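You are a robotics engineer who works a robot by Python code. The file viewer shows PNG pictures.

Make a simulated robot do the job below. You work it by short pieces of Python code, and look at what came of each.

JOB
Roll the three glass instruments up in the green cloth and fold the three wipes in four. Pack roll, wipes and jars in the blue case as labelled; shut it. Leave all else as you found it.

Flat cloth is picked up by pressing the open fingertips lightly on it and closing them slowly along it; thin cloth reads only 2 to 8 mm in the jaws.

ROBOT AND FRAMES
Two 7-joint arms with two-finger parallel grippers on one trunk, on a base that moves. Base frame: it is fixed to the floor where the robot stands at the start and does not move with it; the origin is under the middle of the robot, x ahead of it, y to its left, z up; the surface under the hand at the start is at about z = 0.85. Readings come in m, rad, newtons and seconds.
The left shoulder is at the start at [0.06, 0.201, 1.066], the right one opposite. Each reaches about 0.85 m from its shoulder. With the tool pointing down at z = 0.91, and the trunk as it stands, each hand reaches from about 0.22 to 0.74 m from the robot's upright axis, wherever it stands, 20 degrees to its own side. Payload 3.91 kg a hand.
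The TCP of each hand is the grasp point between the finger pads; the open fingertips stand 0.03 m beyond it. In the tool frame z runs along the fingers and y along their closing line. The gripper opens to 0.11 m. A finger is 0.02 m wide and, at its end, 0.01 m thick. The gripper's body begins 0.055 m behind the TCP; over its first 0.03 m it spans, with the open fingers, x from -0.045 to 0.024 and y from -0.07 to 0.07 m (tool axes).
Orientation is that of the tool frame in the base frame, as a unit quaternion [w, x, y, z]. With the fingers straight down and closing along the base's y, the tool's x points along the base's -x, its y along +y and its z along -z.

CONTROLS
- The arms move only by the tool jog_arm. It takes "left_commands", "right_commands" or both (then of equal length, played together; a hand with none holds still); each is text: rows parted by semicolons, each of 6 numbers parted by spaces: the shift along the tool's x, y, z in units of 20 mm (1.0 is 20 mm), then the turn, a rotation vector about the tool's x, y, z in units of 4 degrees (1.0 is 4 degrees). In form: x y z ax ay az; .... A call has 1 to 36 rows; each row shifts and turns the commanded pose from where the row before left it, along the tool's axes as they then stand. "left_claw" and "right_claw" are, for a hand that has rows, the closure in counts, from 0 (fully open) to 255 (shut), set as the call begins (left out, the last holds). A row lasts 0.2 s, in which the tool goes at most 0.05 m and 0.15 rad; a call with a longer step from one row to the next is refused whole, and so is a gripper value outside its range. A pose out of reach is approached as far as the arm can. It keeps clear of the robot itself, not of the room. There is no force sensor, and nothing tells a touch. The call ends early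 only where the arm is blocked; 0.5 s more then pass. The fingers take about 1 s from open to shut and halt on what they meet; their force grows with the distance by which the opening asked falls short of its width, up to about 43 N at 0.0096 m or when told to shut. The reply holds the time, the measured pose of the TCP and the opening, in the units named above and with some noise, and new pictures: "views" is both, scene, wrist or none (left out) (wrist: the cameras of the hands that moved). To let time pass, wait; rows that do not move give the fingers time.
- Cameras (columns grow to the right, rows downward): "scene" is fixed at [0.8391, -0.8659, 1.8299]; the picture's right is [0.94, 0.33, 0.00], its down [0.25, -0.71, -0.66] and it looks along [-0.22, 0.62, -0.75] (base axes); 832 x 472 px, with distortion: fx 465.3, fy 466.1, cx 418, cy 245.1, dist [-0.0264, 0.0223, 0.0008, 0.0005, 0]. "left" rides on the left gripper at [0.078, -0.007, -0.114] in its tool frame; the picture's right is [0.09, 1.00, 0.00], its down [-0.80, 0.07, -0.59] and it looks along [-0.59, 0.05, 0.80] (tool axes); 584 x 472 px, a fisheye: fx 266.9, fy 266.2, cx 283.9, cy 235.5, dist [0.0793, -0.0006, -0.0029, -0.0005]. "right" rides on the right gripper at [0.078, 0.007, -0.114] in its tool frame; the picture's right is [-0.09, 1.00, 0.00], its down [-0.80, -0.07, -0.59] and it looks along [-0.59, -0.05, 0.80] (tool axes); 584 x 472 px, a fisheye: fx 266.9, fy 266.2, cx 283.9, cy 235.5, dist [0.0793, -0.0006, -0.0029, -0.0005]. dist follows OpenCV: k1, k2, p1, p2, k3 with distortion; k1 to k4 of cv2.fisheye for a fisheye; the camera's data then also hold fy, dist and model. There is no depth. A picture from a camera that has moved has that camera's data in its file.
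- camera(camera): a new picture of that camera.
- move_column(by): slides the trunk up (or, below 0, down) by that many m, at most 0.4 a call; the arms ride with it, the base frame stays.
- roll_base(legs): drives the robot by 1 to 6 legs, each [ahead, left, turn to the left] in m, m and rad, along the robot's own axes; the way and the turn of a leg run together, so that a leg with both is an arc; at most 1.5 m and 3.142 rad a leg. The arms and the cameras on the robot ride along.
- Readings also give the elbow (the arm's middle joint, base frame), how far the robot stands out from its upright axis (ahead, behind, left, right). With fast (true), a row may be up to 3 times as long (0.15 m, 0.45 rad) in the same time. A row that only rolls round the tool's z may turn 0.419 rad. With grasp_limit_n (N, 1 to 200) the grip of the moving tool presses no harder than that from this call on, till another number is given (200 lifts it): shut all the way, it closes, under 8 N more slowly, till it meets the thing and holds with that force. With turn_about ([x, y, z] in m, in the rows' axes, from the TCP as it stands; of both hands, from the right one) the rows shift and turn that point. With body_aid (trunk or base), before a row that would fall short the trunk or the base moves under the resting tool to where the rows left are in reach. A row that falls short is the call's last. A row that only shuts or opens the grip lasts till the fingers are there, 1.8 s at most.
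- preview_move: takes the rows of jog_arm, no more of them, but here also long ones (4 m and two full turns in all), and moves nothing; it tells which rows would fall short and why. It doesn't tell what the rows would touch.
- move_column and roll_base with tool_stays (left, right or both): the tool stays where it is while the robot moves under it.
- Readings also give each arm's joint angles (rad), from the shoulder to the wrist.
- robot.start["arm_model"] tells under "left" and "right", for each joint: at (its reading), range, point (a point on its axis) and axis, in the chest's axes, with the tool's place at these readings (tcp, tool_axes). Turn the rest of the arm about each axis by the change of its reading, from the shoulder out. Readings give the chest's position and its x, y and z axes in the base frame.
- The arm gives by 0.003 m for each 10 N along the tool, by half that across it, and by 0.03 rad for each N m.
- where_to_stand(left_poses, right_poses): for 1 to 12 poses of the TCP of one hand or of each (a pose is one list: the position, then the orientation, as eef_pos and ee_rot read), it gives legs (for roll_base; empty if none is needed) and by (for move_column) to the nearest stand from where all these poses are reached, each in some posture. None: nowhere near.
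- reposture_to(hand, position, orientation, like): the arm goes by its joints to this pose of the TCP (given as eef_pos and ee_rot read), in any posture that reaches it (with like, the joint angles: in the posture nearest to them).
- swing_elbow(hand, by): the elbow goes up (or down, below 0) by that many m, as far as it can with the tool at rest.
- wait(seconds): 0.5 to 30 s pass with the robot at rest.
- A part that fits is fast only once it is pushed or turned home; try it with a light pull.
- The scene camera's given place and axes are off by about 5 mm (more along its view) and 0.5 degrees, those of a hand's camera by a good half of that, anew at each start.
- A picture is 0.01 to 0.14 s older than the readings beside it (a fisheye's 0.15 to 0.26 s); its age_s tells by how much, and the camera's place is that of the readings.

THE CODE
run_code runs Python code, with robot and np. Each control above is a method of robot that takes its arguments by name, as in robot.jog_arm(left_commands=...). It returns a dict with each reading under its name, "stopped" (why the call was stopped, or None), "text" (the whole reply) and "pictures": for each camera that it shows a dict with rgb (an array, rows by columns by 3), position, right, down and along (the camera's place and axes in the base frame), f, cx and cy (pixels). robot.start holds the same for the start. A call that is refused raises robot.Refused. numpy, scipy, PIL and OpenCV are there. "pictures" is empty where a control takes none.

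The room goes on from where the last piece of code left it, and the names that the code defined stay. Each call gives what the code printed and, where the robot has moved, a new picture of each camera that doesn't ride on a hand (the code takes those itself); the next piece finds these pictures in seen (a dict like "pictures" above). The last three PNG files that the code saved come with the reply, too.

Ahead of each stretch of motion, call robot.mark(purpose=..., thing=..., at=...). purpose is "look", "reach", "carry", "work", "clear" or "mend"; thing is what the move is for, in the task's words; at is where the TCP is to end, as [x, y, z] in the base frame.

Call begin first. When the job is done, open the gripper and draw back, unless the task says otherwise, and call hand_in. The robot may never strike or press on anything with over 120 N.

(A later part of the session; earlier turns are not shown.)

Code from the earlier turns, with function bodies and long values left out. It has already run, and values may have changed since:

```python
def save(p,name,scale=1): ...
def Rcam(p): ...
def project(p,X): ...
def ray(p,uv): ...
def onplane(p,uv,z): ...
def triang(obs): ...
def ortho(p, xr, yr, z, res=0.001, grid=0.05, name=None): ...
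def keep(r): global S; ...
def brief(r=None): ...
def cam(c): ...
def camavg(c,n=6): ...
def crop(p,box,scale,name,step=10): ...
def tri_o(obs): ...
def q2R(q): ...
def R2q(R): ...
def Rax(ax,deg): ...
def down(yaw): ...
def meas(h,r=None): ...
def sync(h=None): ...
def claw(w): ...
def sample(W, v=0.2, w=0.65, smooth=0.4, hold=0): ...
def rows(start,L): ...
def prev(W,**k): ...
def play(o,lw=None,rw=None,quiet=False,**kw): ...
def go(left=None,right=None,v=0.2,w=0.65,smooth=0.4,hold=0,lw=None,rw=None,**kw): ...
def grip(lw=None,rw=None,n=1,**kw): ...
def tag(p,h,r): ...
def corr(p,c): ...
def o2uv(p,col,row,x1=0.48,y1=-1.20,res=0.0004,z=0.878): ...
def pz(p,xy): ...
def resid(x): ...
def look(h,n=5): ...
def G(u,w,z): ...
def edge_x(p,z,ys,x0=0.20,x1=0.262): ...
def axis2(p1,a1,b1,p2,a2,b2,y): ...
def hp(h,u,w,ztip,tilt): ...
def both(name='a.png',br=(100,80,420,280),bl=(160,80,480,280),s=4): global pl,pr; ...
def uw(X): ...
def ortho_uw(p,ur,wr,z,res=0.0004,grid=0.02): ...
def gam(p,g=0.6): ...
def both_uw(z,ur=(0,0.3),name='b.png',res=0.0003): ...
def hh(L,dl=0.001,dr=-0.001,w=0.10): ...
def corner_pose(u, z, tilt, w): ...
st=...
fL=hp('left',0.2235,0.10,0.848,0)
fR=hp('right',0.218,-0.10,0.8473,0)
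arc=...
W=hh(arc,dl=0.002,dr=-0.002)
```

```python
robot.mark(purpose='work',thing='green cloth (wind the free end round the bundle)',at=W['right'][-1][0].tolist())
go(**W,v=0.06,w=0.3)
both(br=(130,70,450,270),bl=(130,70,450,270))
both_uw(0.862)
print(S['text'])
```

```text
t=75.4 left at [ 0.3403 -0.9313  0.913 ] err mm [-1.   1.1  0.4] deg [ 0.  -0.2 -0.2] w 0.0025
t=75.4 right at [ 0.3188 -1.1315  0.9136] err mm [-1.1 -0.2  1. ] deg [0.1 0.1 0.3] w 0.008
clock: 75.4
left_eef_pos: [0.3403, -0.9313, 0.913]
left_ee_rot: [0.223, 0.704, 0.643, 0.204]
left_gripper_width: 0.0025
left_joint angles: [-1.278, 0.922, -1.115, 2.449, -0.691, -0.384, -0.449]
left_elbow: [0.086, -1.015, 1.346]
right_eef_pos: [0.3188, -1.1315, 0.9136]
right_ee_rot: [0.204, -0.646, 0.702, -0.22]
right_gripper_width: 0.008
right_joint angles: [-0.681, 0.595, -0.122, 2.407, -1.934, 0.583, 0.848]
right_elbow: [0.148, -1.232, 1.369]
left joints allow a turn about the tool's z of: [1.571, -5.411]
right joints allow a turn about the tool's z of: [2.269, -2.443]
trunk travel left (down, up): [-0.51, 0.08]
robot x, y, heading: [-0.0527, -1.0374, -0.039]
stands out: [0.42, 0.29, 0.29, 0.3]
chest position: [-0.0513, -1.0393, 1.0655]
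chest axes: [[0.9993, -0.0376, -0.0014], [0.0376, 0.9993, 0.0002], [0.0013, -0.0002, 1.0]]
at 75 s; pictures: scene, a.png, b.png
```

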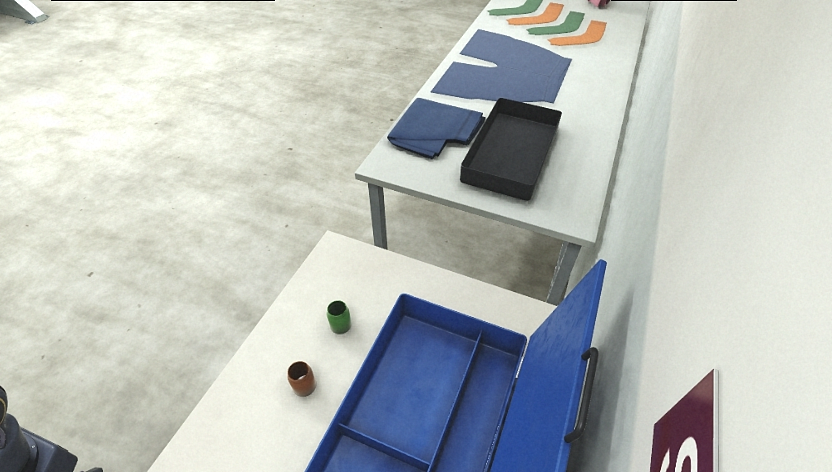

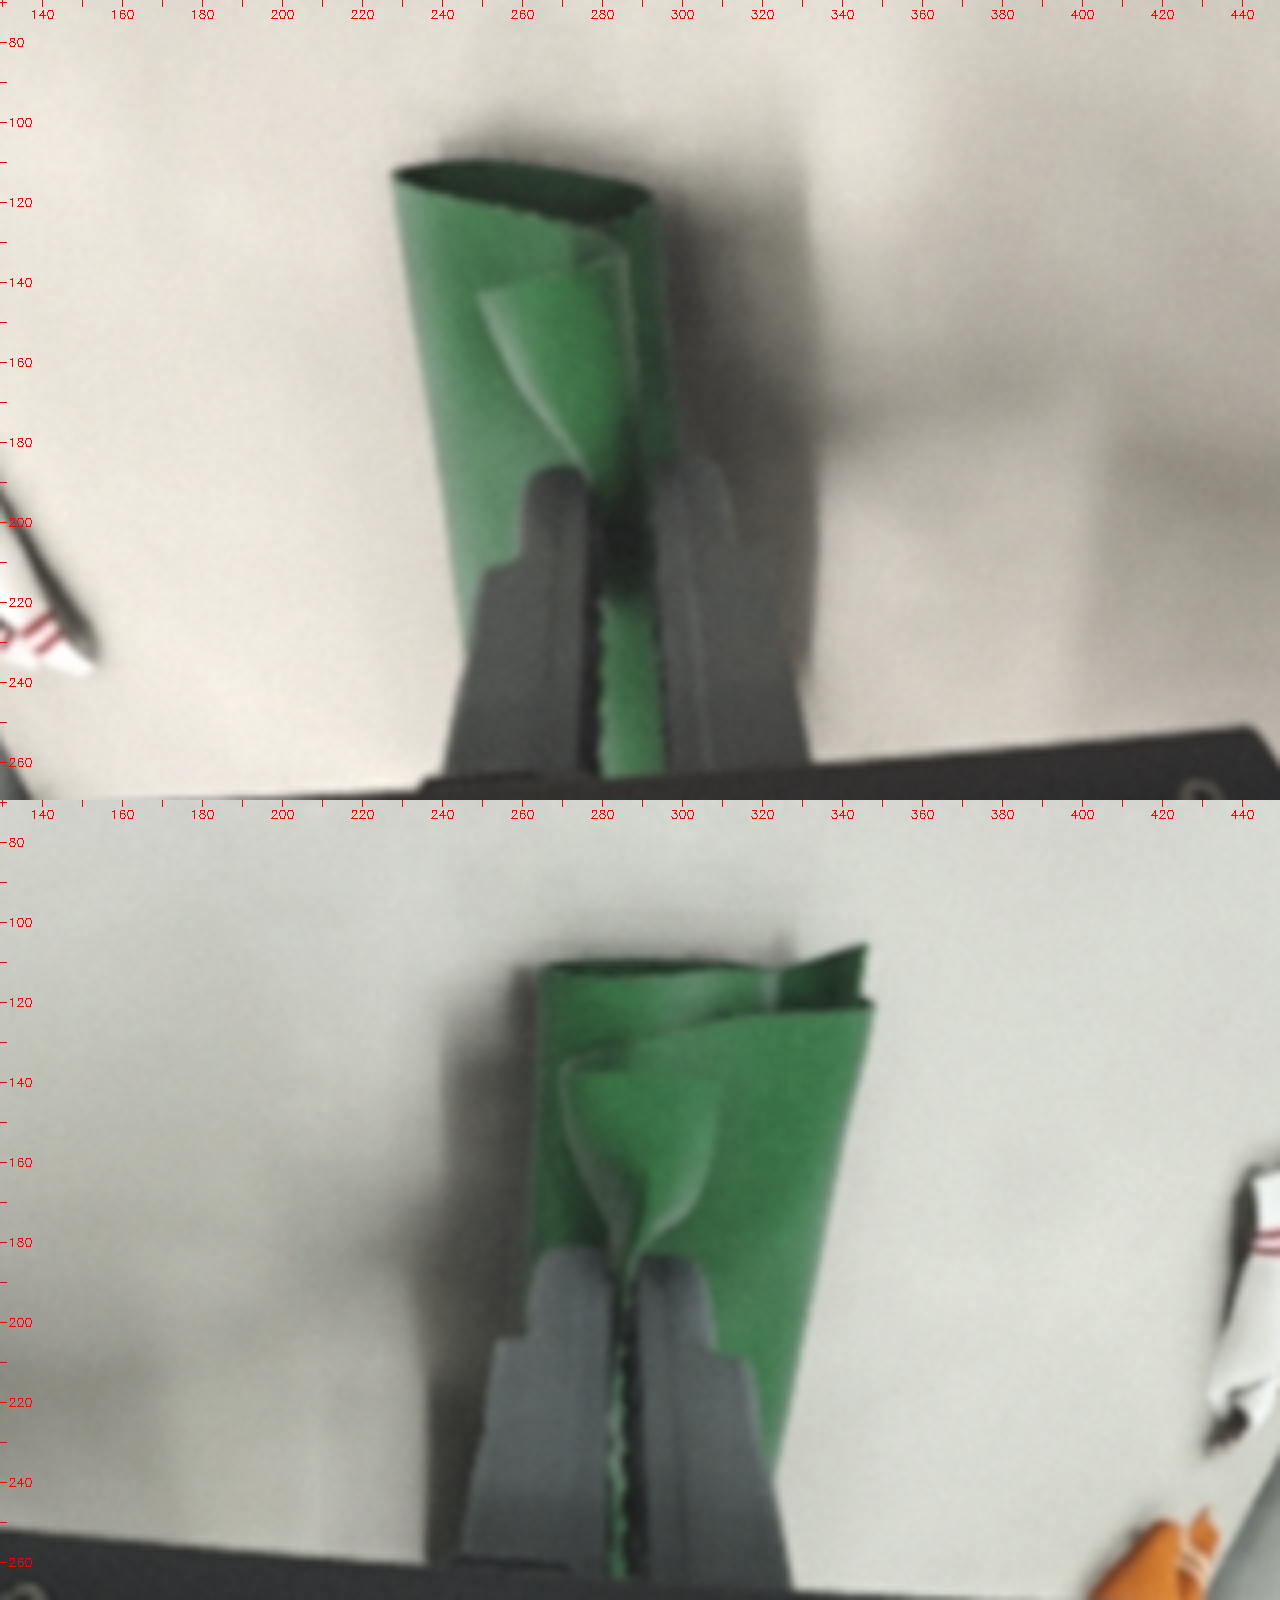

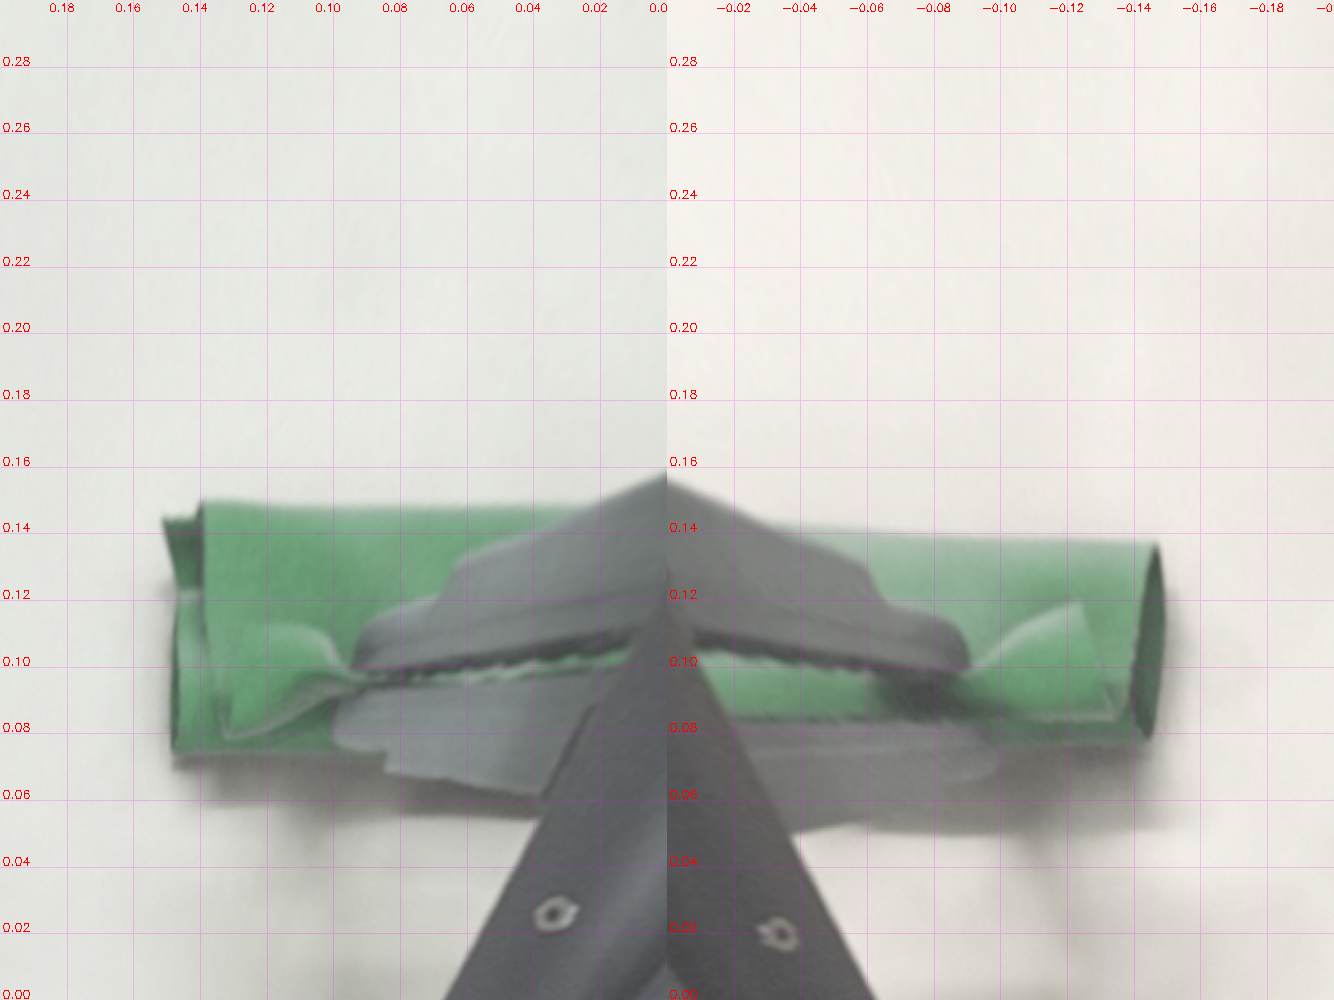

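```python
W=hh([(0.066,0.875,-32),(0.061,0.863,-24)],dl=0.001,dr=0.0)
robot.mark(purpose='work',thing='green cloth (lay the end down and smooth it)',at=hh([(0.012,0.8535,0)])['right'][0][0].tolist())
go(**W,v=0.035,w=0.3,smooth=0.2)
go(**hh([(0.057,0.861,-20)],dl=0.001,dr=0.0),v=0.02,smooth=0.2,lw=0.016,rw=0.016,hold=1,quiet=True)
go(**hh([(0.050,0.8565,-9),(0.040,0.8535,0),(0.014,0.8535,0),(0.012,0.87,0),(0.035,0.905,0)],dl=0.001,dr=0.0),v=[0.03,0.03,0.035,0.06,0.1],w=0.35,smooth=0.2)
both(br=(130,70,450,270),bl=(130,70,450,270))
both_uw(0.855,ur=(-0.02,0.2))
```

```text
t=76.9 left at [ 0.3331 -0.9313  0.8903] err mm [-0.2  0.4 -0.1] deg [ 0.   0.1 -0.1] w 0.0025
t=76.9 right at [ 0.3142 -1.1305  0.8919] err mm [-0.7  0.4  1.5] deg [ 0.2 -0.2  0.2] w 0.008
t=81.8 left at [ 0.318  -0.9296  0.9359] err mm [-1.6  0.9  0.9] deg [-0.3 -0.2 -0.2] w 0.0155
t=81.8 right at [ 0.2996 -1.1301  0.9366] err mm [-1.6 -0.4  1.6] deg [-0.1 -0.2  0.2] w 0.0163
at 82 s; pictures: scene, a.png, b.png
```

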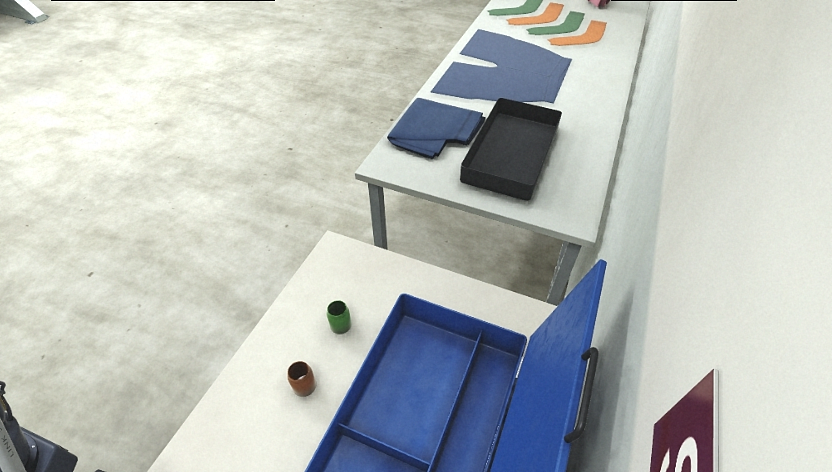

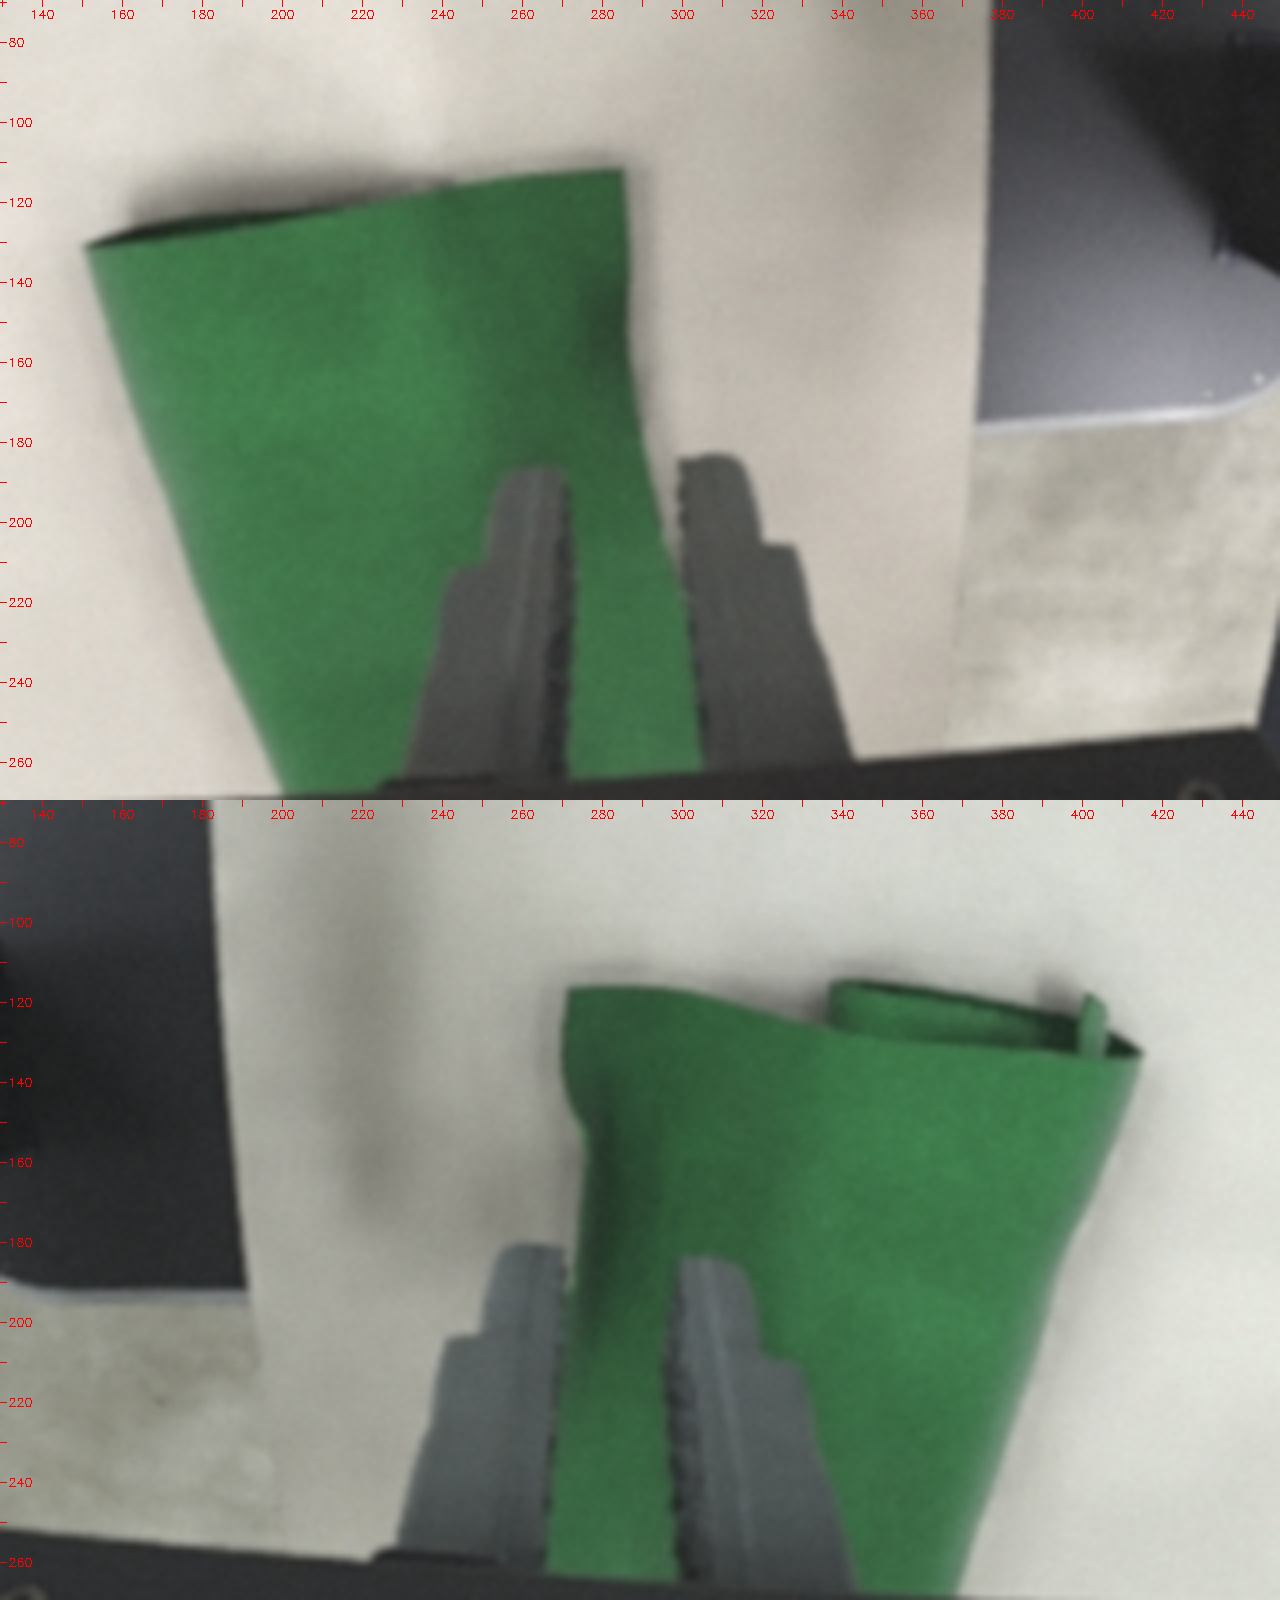

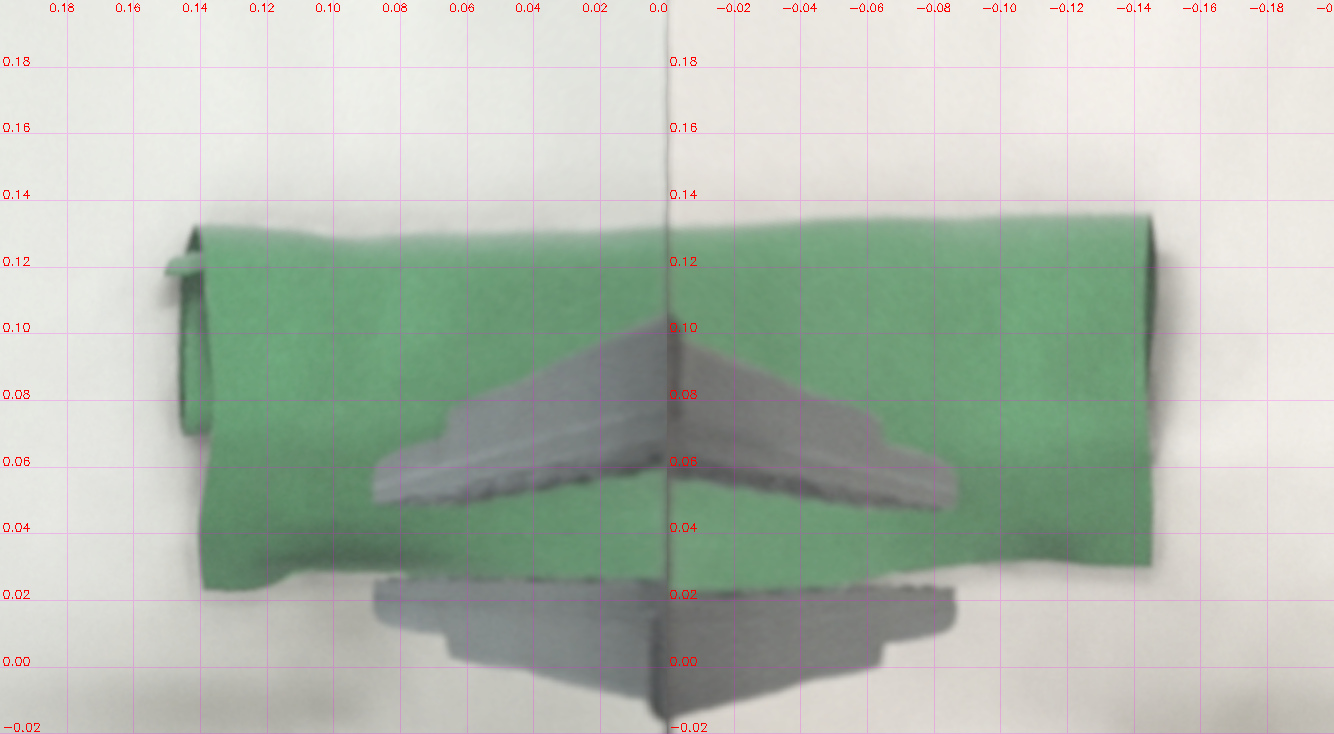

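```python
uc=0.0955
W=hh([(0.07,0.905,0),(uc,0.89,0),(uc,0.8545,0)],dl=-0.002,dr=0.0015,w=0.08)
robot.mark(purpose='reach',thing='roll',at=W['right'][-1][0].tolist())
r=prev(W,v=[0.08,0.06,0.04])
assert 'every row is in reach' in r['text']
go(**{h:W[h][:2] for h in W},v=[0.06,0.05],lw=0.066,rw=0.066,hold=1)
both(br=(130,70,450,270),bl=(130,70,450,270))
both_uw(0.862,ur=(-0.02,0.2))
```

```text
preview 12 rows: every row is in reach
t=83.9 left at [ 0.3746 -0.9549  0.9202] err mm [-0.5  0.6  0.2] deg [-0.2 -0.1 -0.2] w 0.0658
t=83.9 right at [ 0.3639 -1.1153  0.9217] err mm [-0.8 -0.2  1.7] deg [-0.1 -0.1  0.2] w 0.0658
at 84 s; pictures: scene, a.png, b.png
```

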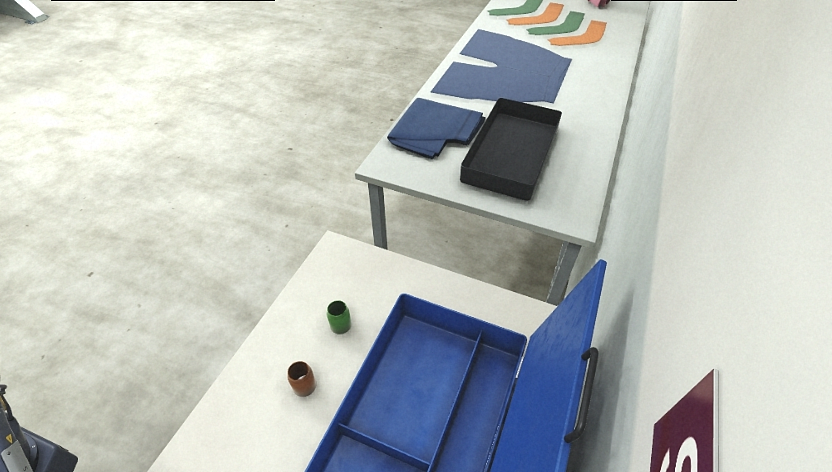

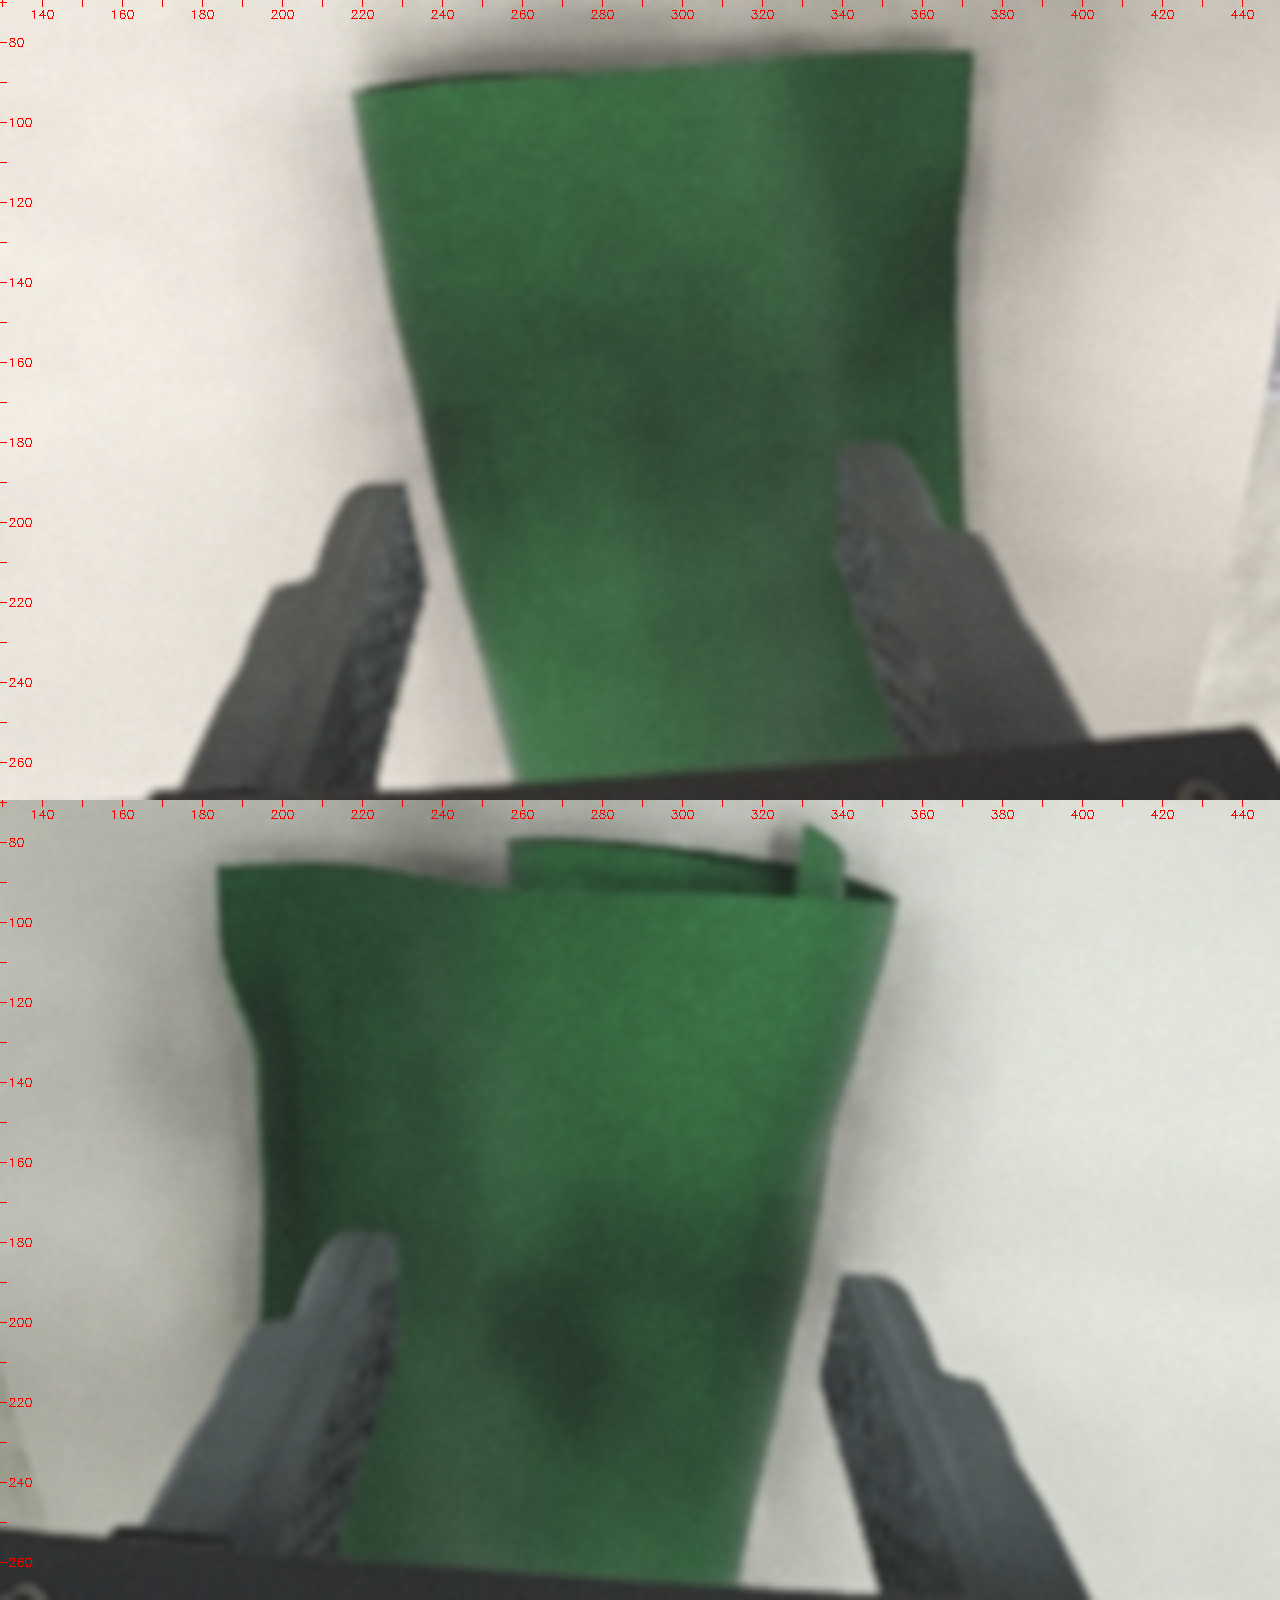

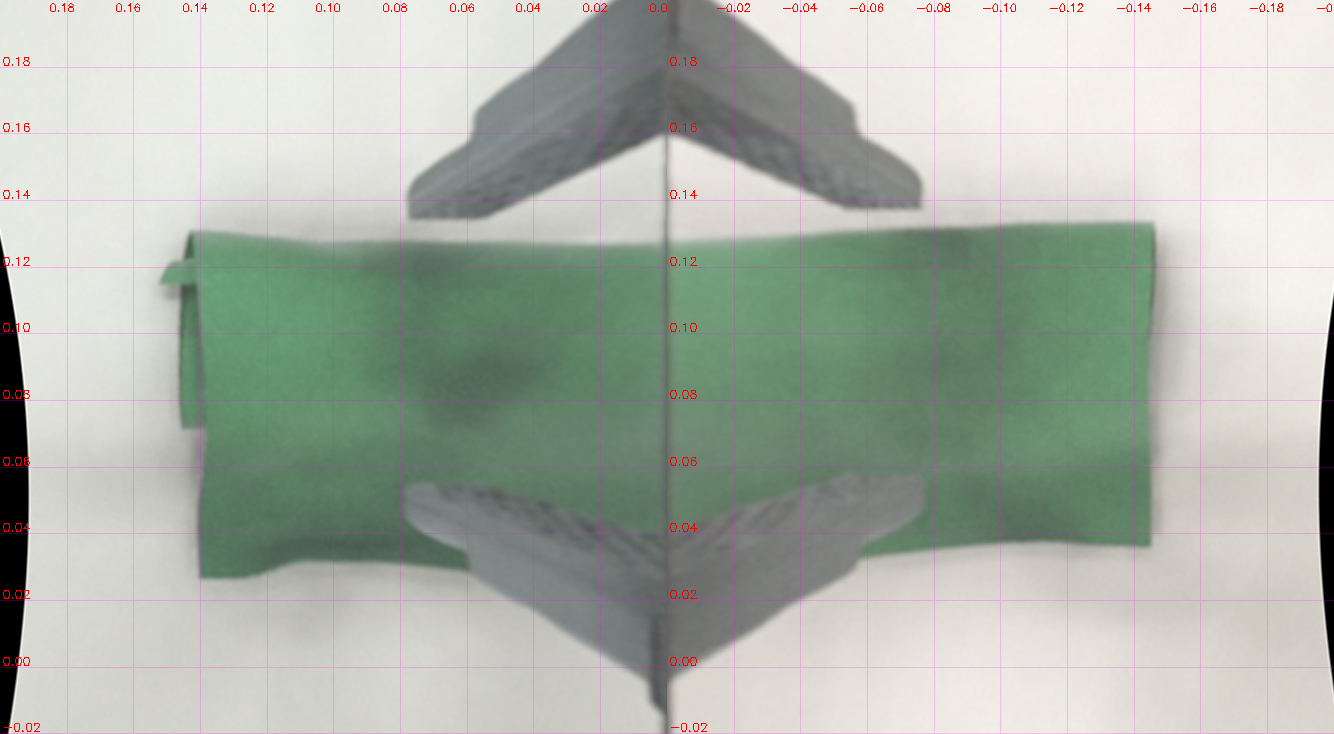

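```python
ucL,ucR=0.1005,0.1045
go(left=[hp('left',ucL,0.08,0.88,0),hp('left',ucL,0.08,0.855,0)],right=[hp('right',ucR,-0.08,0.879,0),hp('right',ucR,-0.08,0.8538,0)],v=0.035,smooth=0.2)
robot.mark(purpose='work',thing='roll (wind the hem under)',at=hp('right',0.06,-0.08,0.856,0)[0].tolist())
grip(lw=0,rw=0,grasp_limit_n=7)
both(br=(130,70,450,270),bl=(130,70,450,270))
both_uw(0.862,ur=(-0.02,0.2))
```

```text
t=85.8 left at [ 0.3818 -0.9556  0.8852] err mm [-0.3  0.5  0.2] deg [-0.2 -0.2 -0.2] w 0.0658
t=85.8 right at [ 0.3715 -1.1163  0.8849] err mm [-0.6 -0.5  1.1] deg [-0.1 -0.1  0.2] w 0.0658
t=89.8 left at [ 0.3812 -0.9554  0.885 ] err mm [-0.9  0.7  0. ] deg [-0.1  0.1  0.1] w 0.0323
t=89.8 right at [ 0.3709 -1.1158  0.8851] err mm [-1.2  0.   1.3] deg [ 0.1  0.2 -0.2] w 0.0275
at 90 s; pictures: scene, a.png, b.png
```

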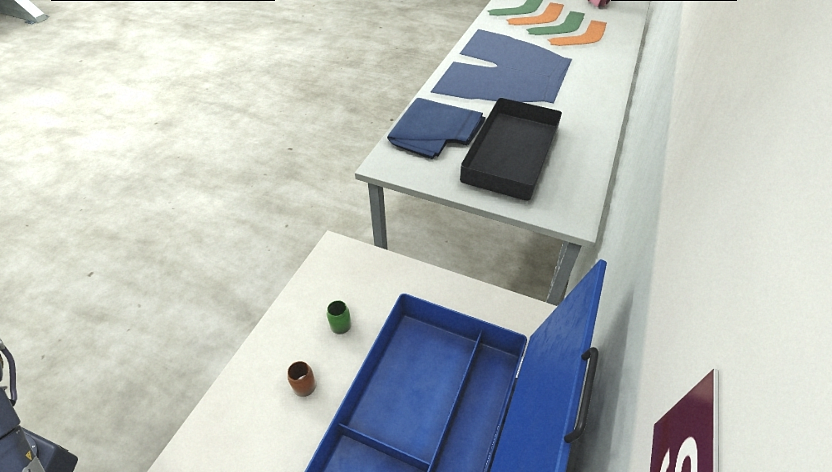

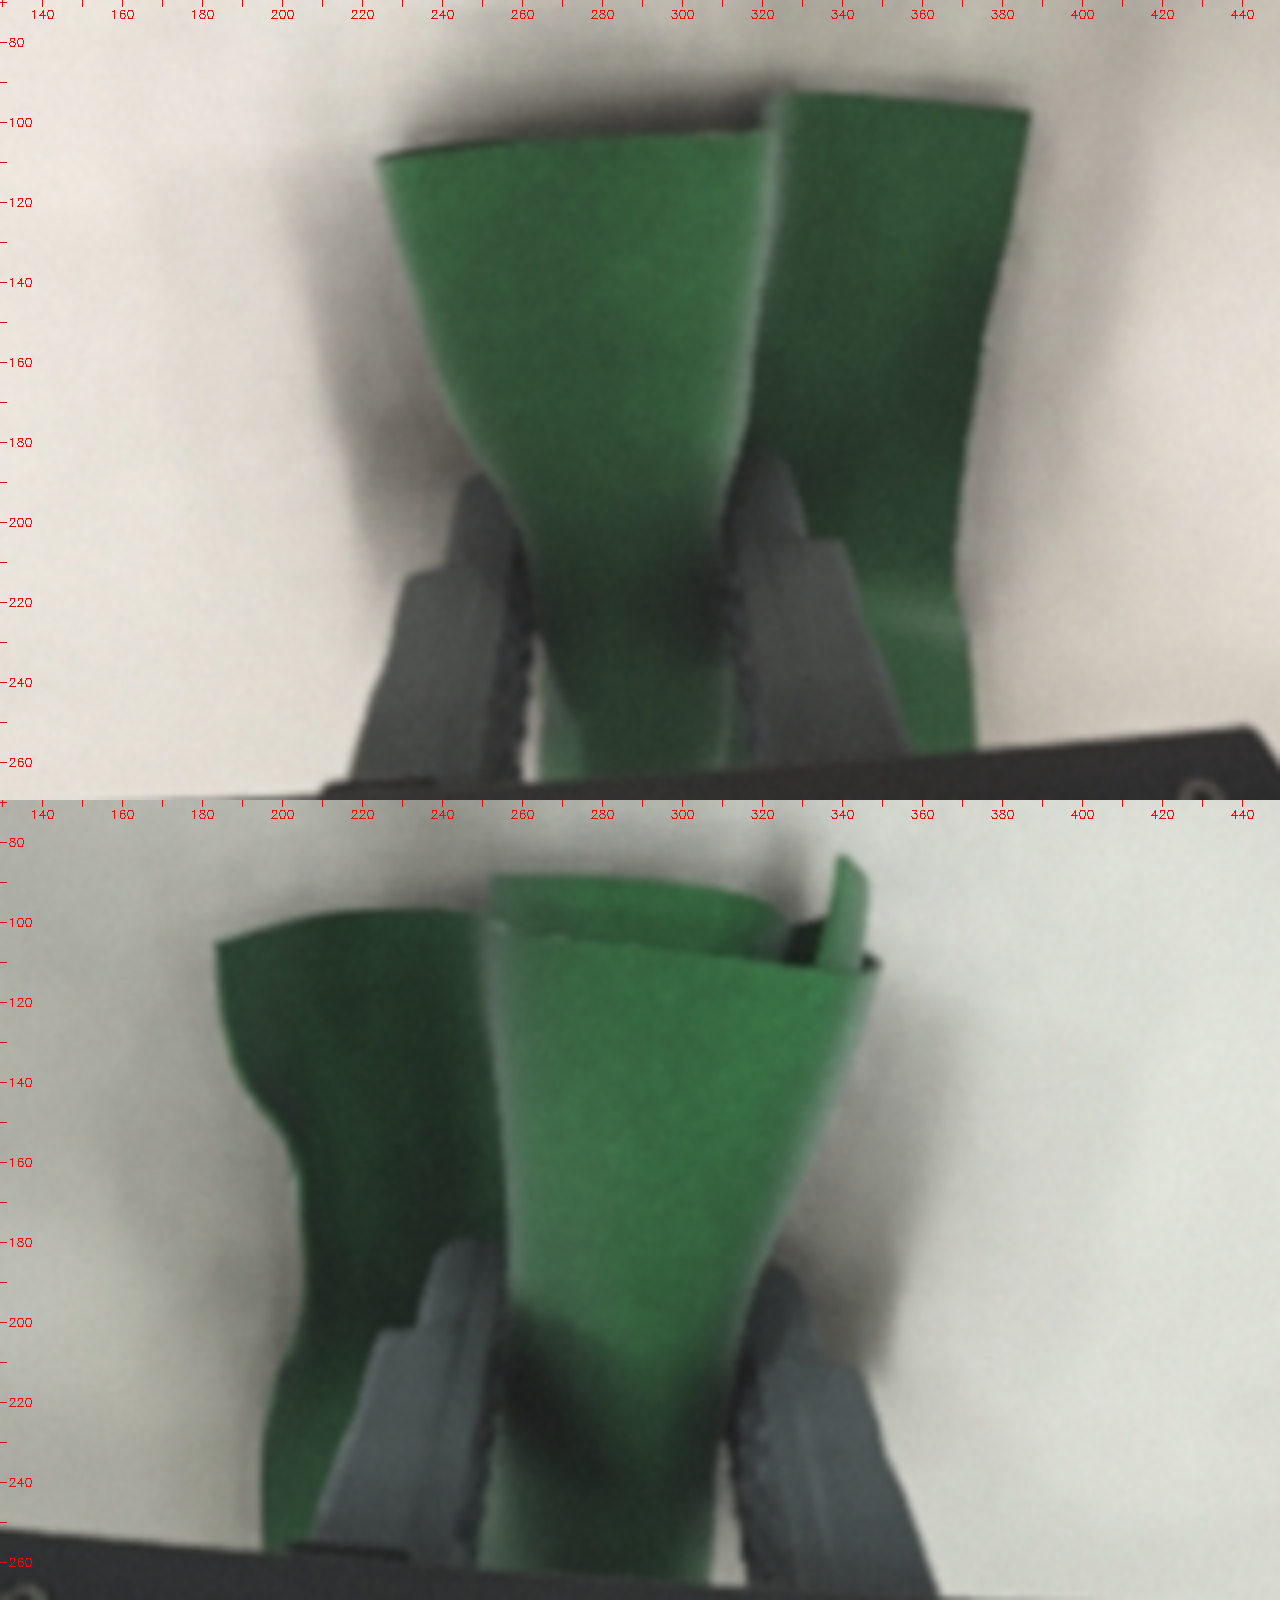

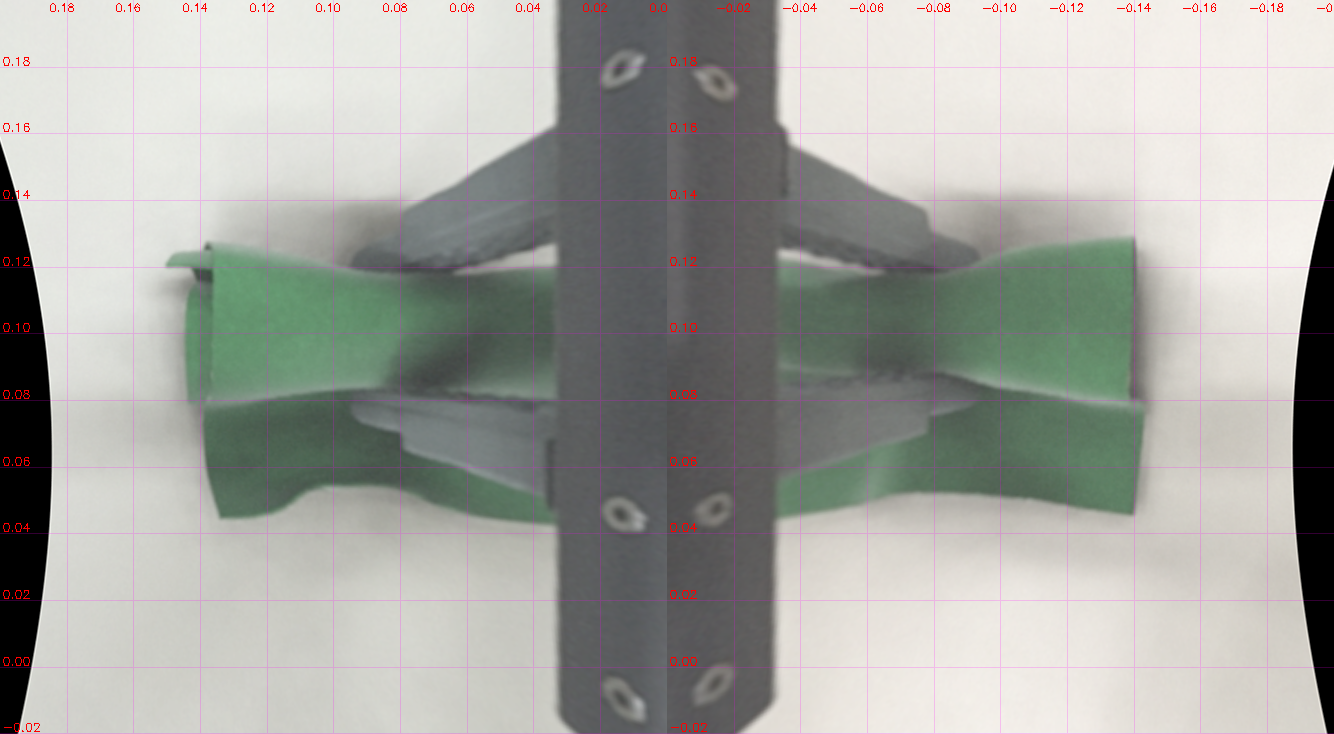

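```python
def h2(L,w=0.08): return hh(L,dl=0.0,dr=0.003,w=w)
W=h2([(0.1005,0.868,-5),(0.104,0.895,-28)])
r=prev(W,v=0.04,w=0.3); assert 'every row is in reach' in r['text']
go(**W,v=0.04,w=0.3,grasp_limit_n=9,lw=0,rw=0)
both(br=(130,70,450,270),bl=(130,70,450,270))
```

```text
preview 11 rows: every row is in reach
t=92.4 left at [ 0.3706 -0.9544  0.922 ] err mm [-0.9  0.7  0.5] deg [ 0.1 -0.1  0.1] w 0.0198
t=92.4 right at [ 0.3596 -1.1152  0.9224] err mm [-1.  -0.4  0.9] deg [-0.1 -0.   0. ] w 0.0267
at 93 s; pictures: scene, a.png
```

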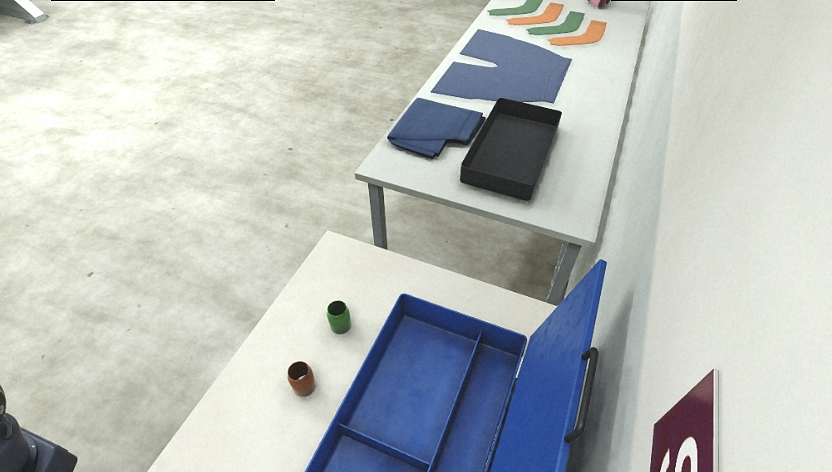

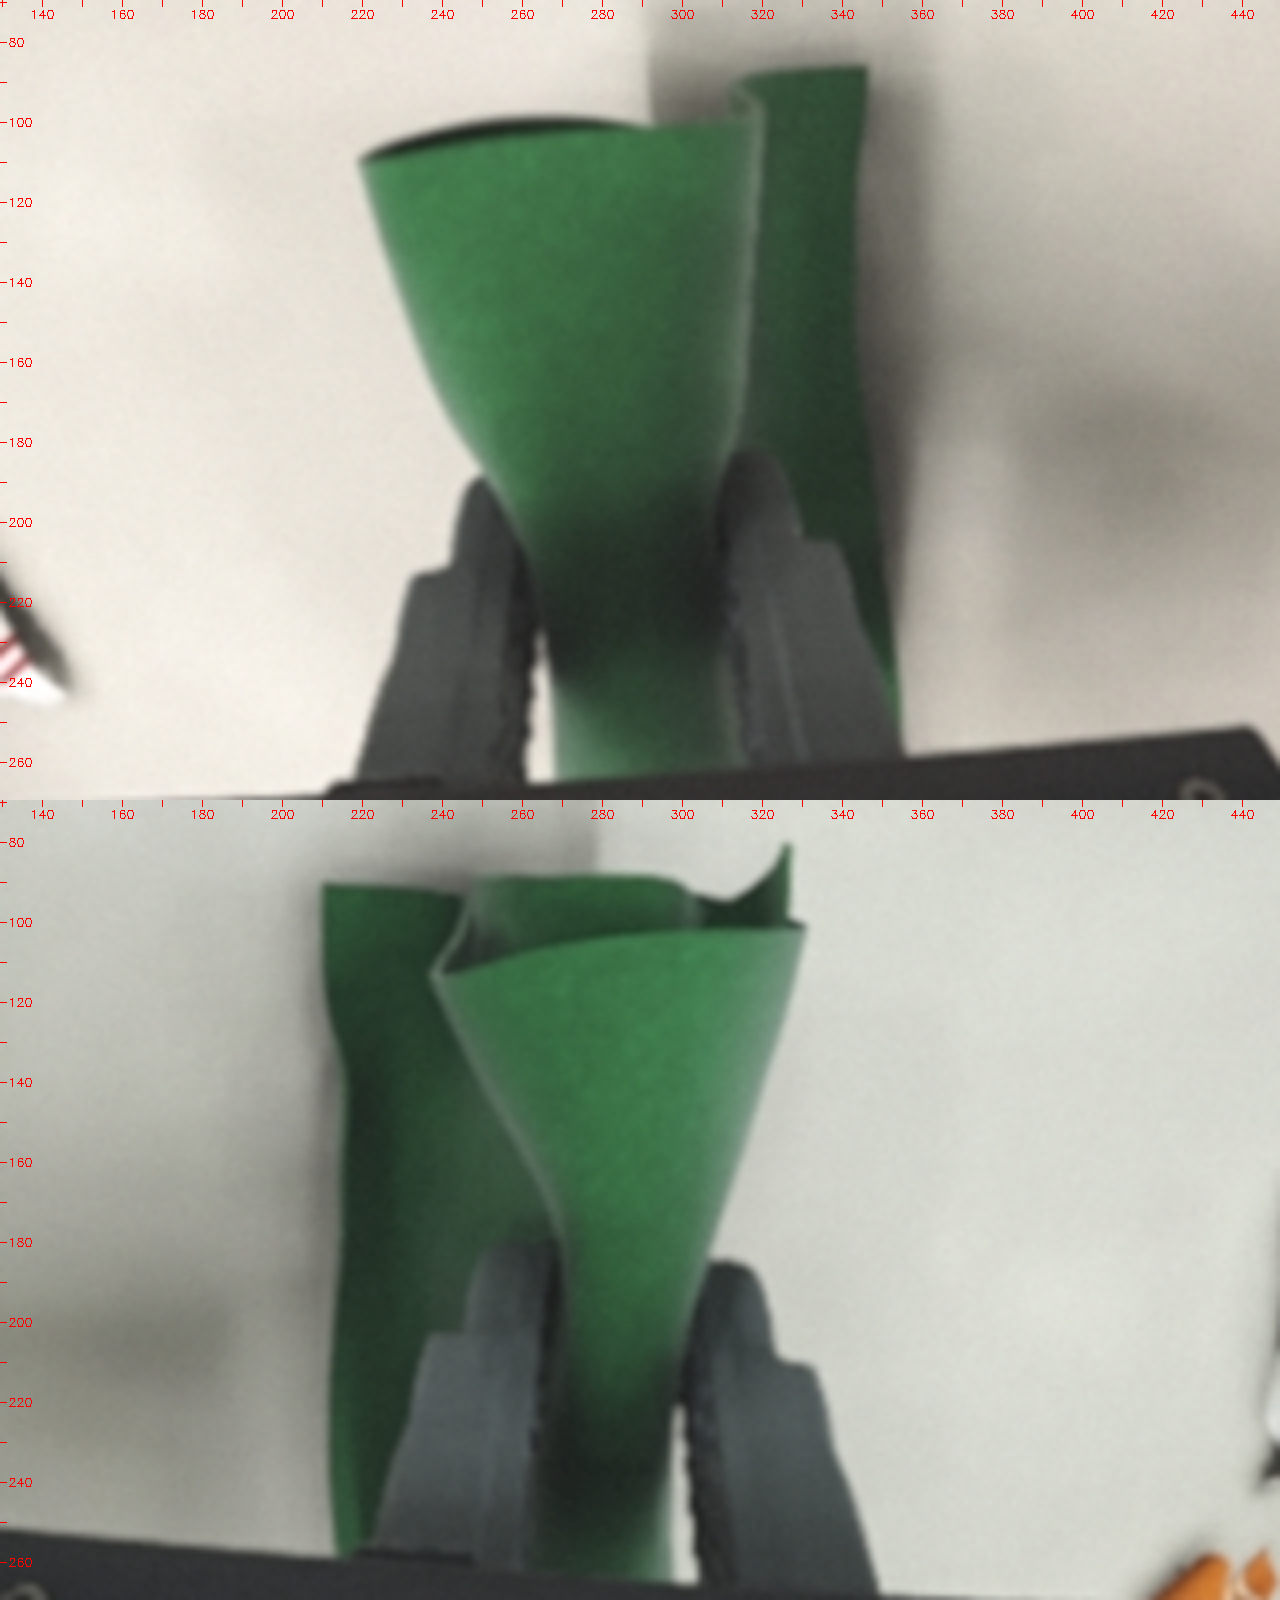

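```python
W=h2([(0.135,0.905,-42),(0.142,0.899,-50),(0.138,0.893,-50),(0.112,0.890,-44),(0.092,0.880,-30)])
r=prev(W,v=0.035,w=0.3); assert 'every row is in reach' in r['text']
go(**W,v=0.035,w=0.3)
both(br=(130,70,450,270),bl=(130,70,450,270))
```

```text
preview 17 rows: every row is in reach
t=99.0 left at [ 0.3583 -0.9535  0.9078] err mm [-0.4  0.5  1.8] deg [-0.1 -0.3 -0.1] w 0.0195
t=99.0 right at [ 0.3464 -1.1141  0.9073] err mm [-1.3 -0.4  1.3] deg [0.2 0.  0.2] w 0.0265
at 99 s; pictures: scene, a.png
```

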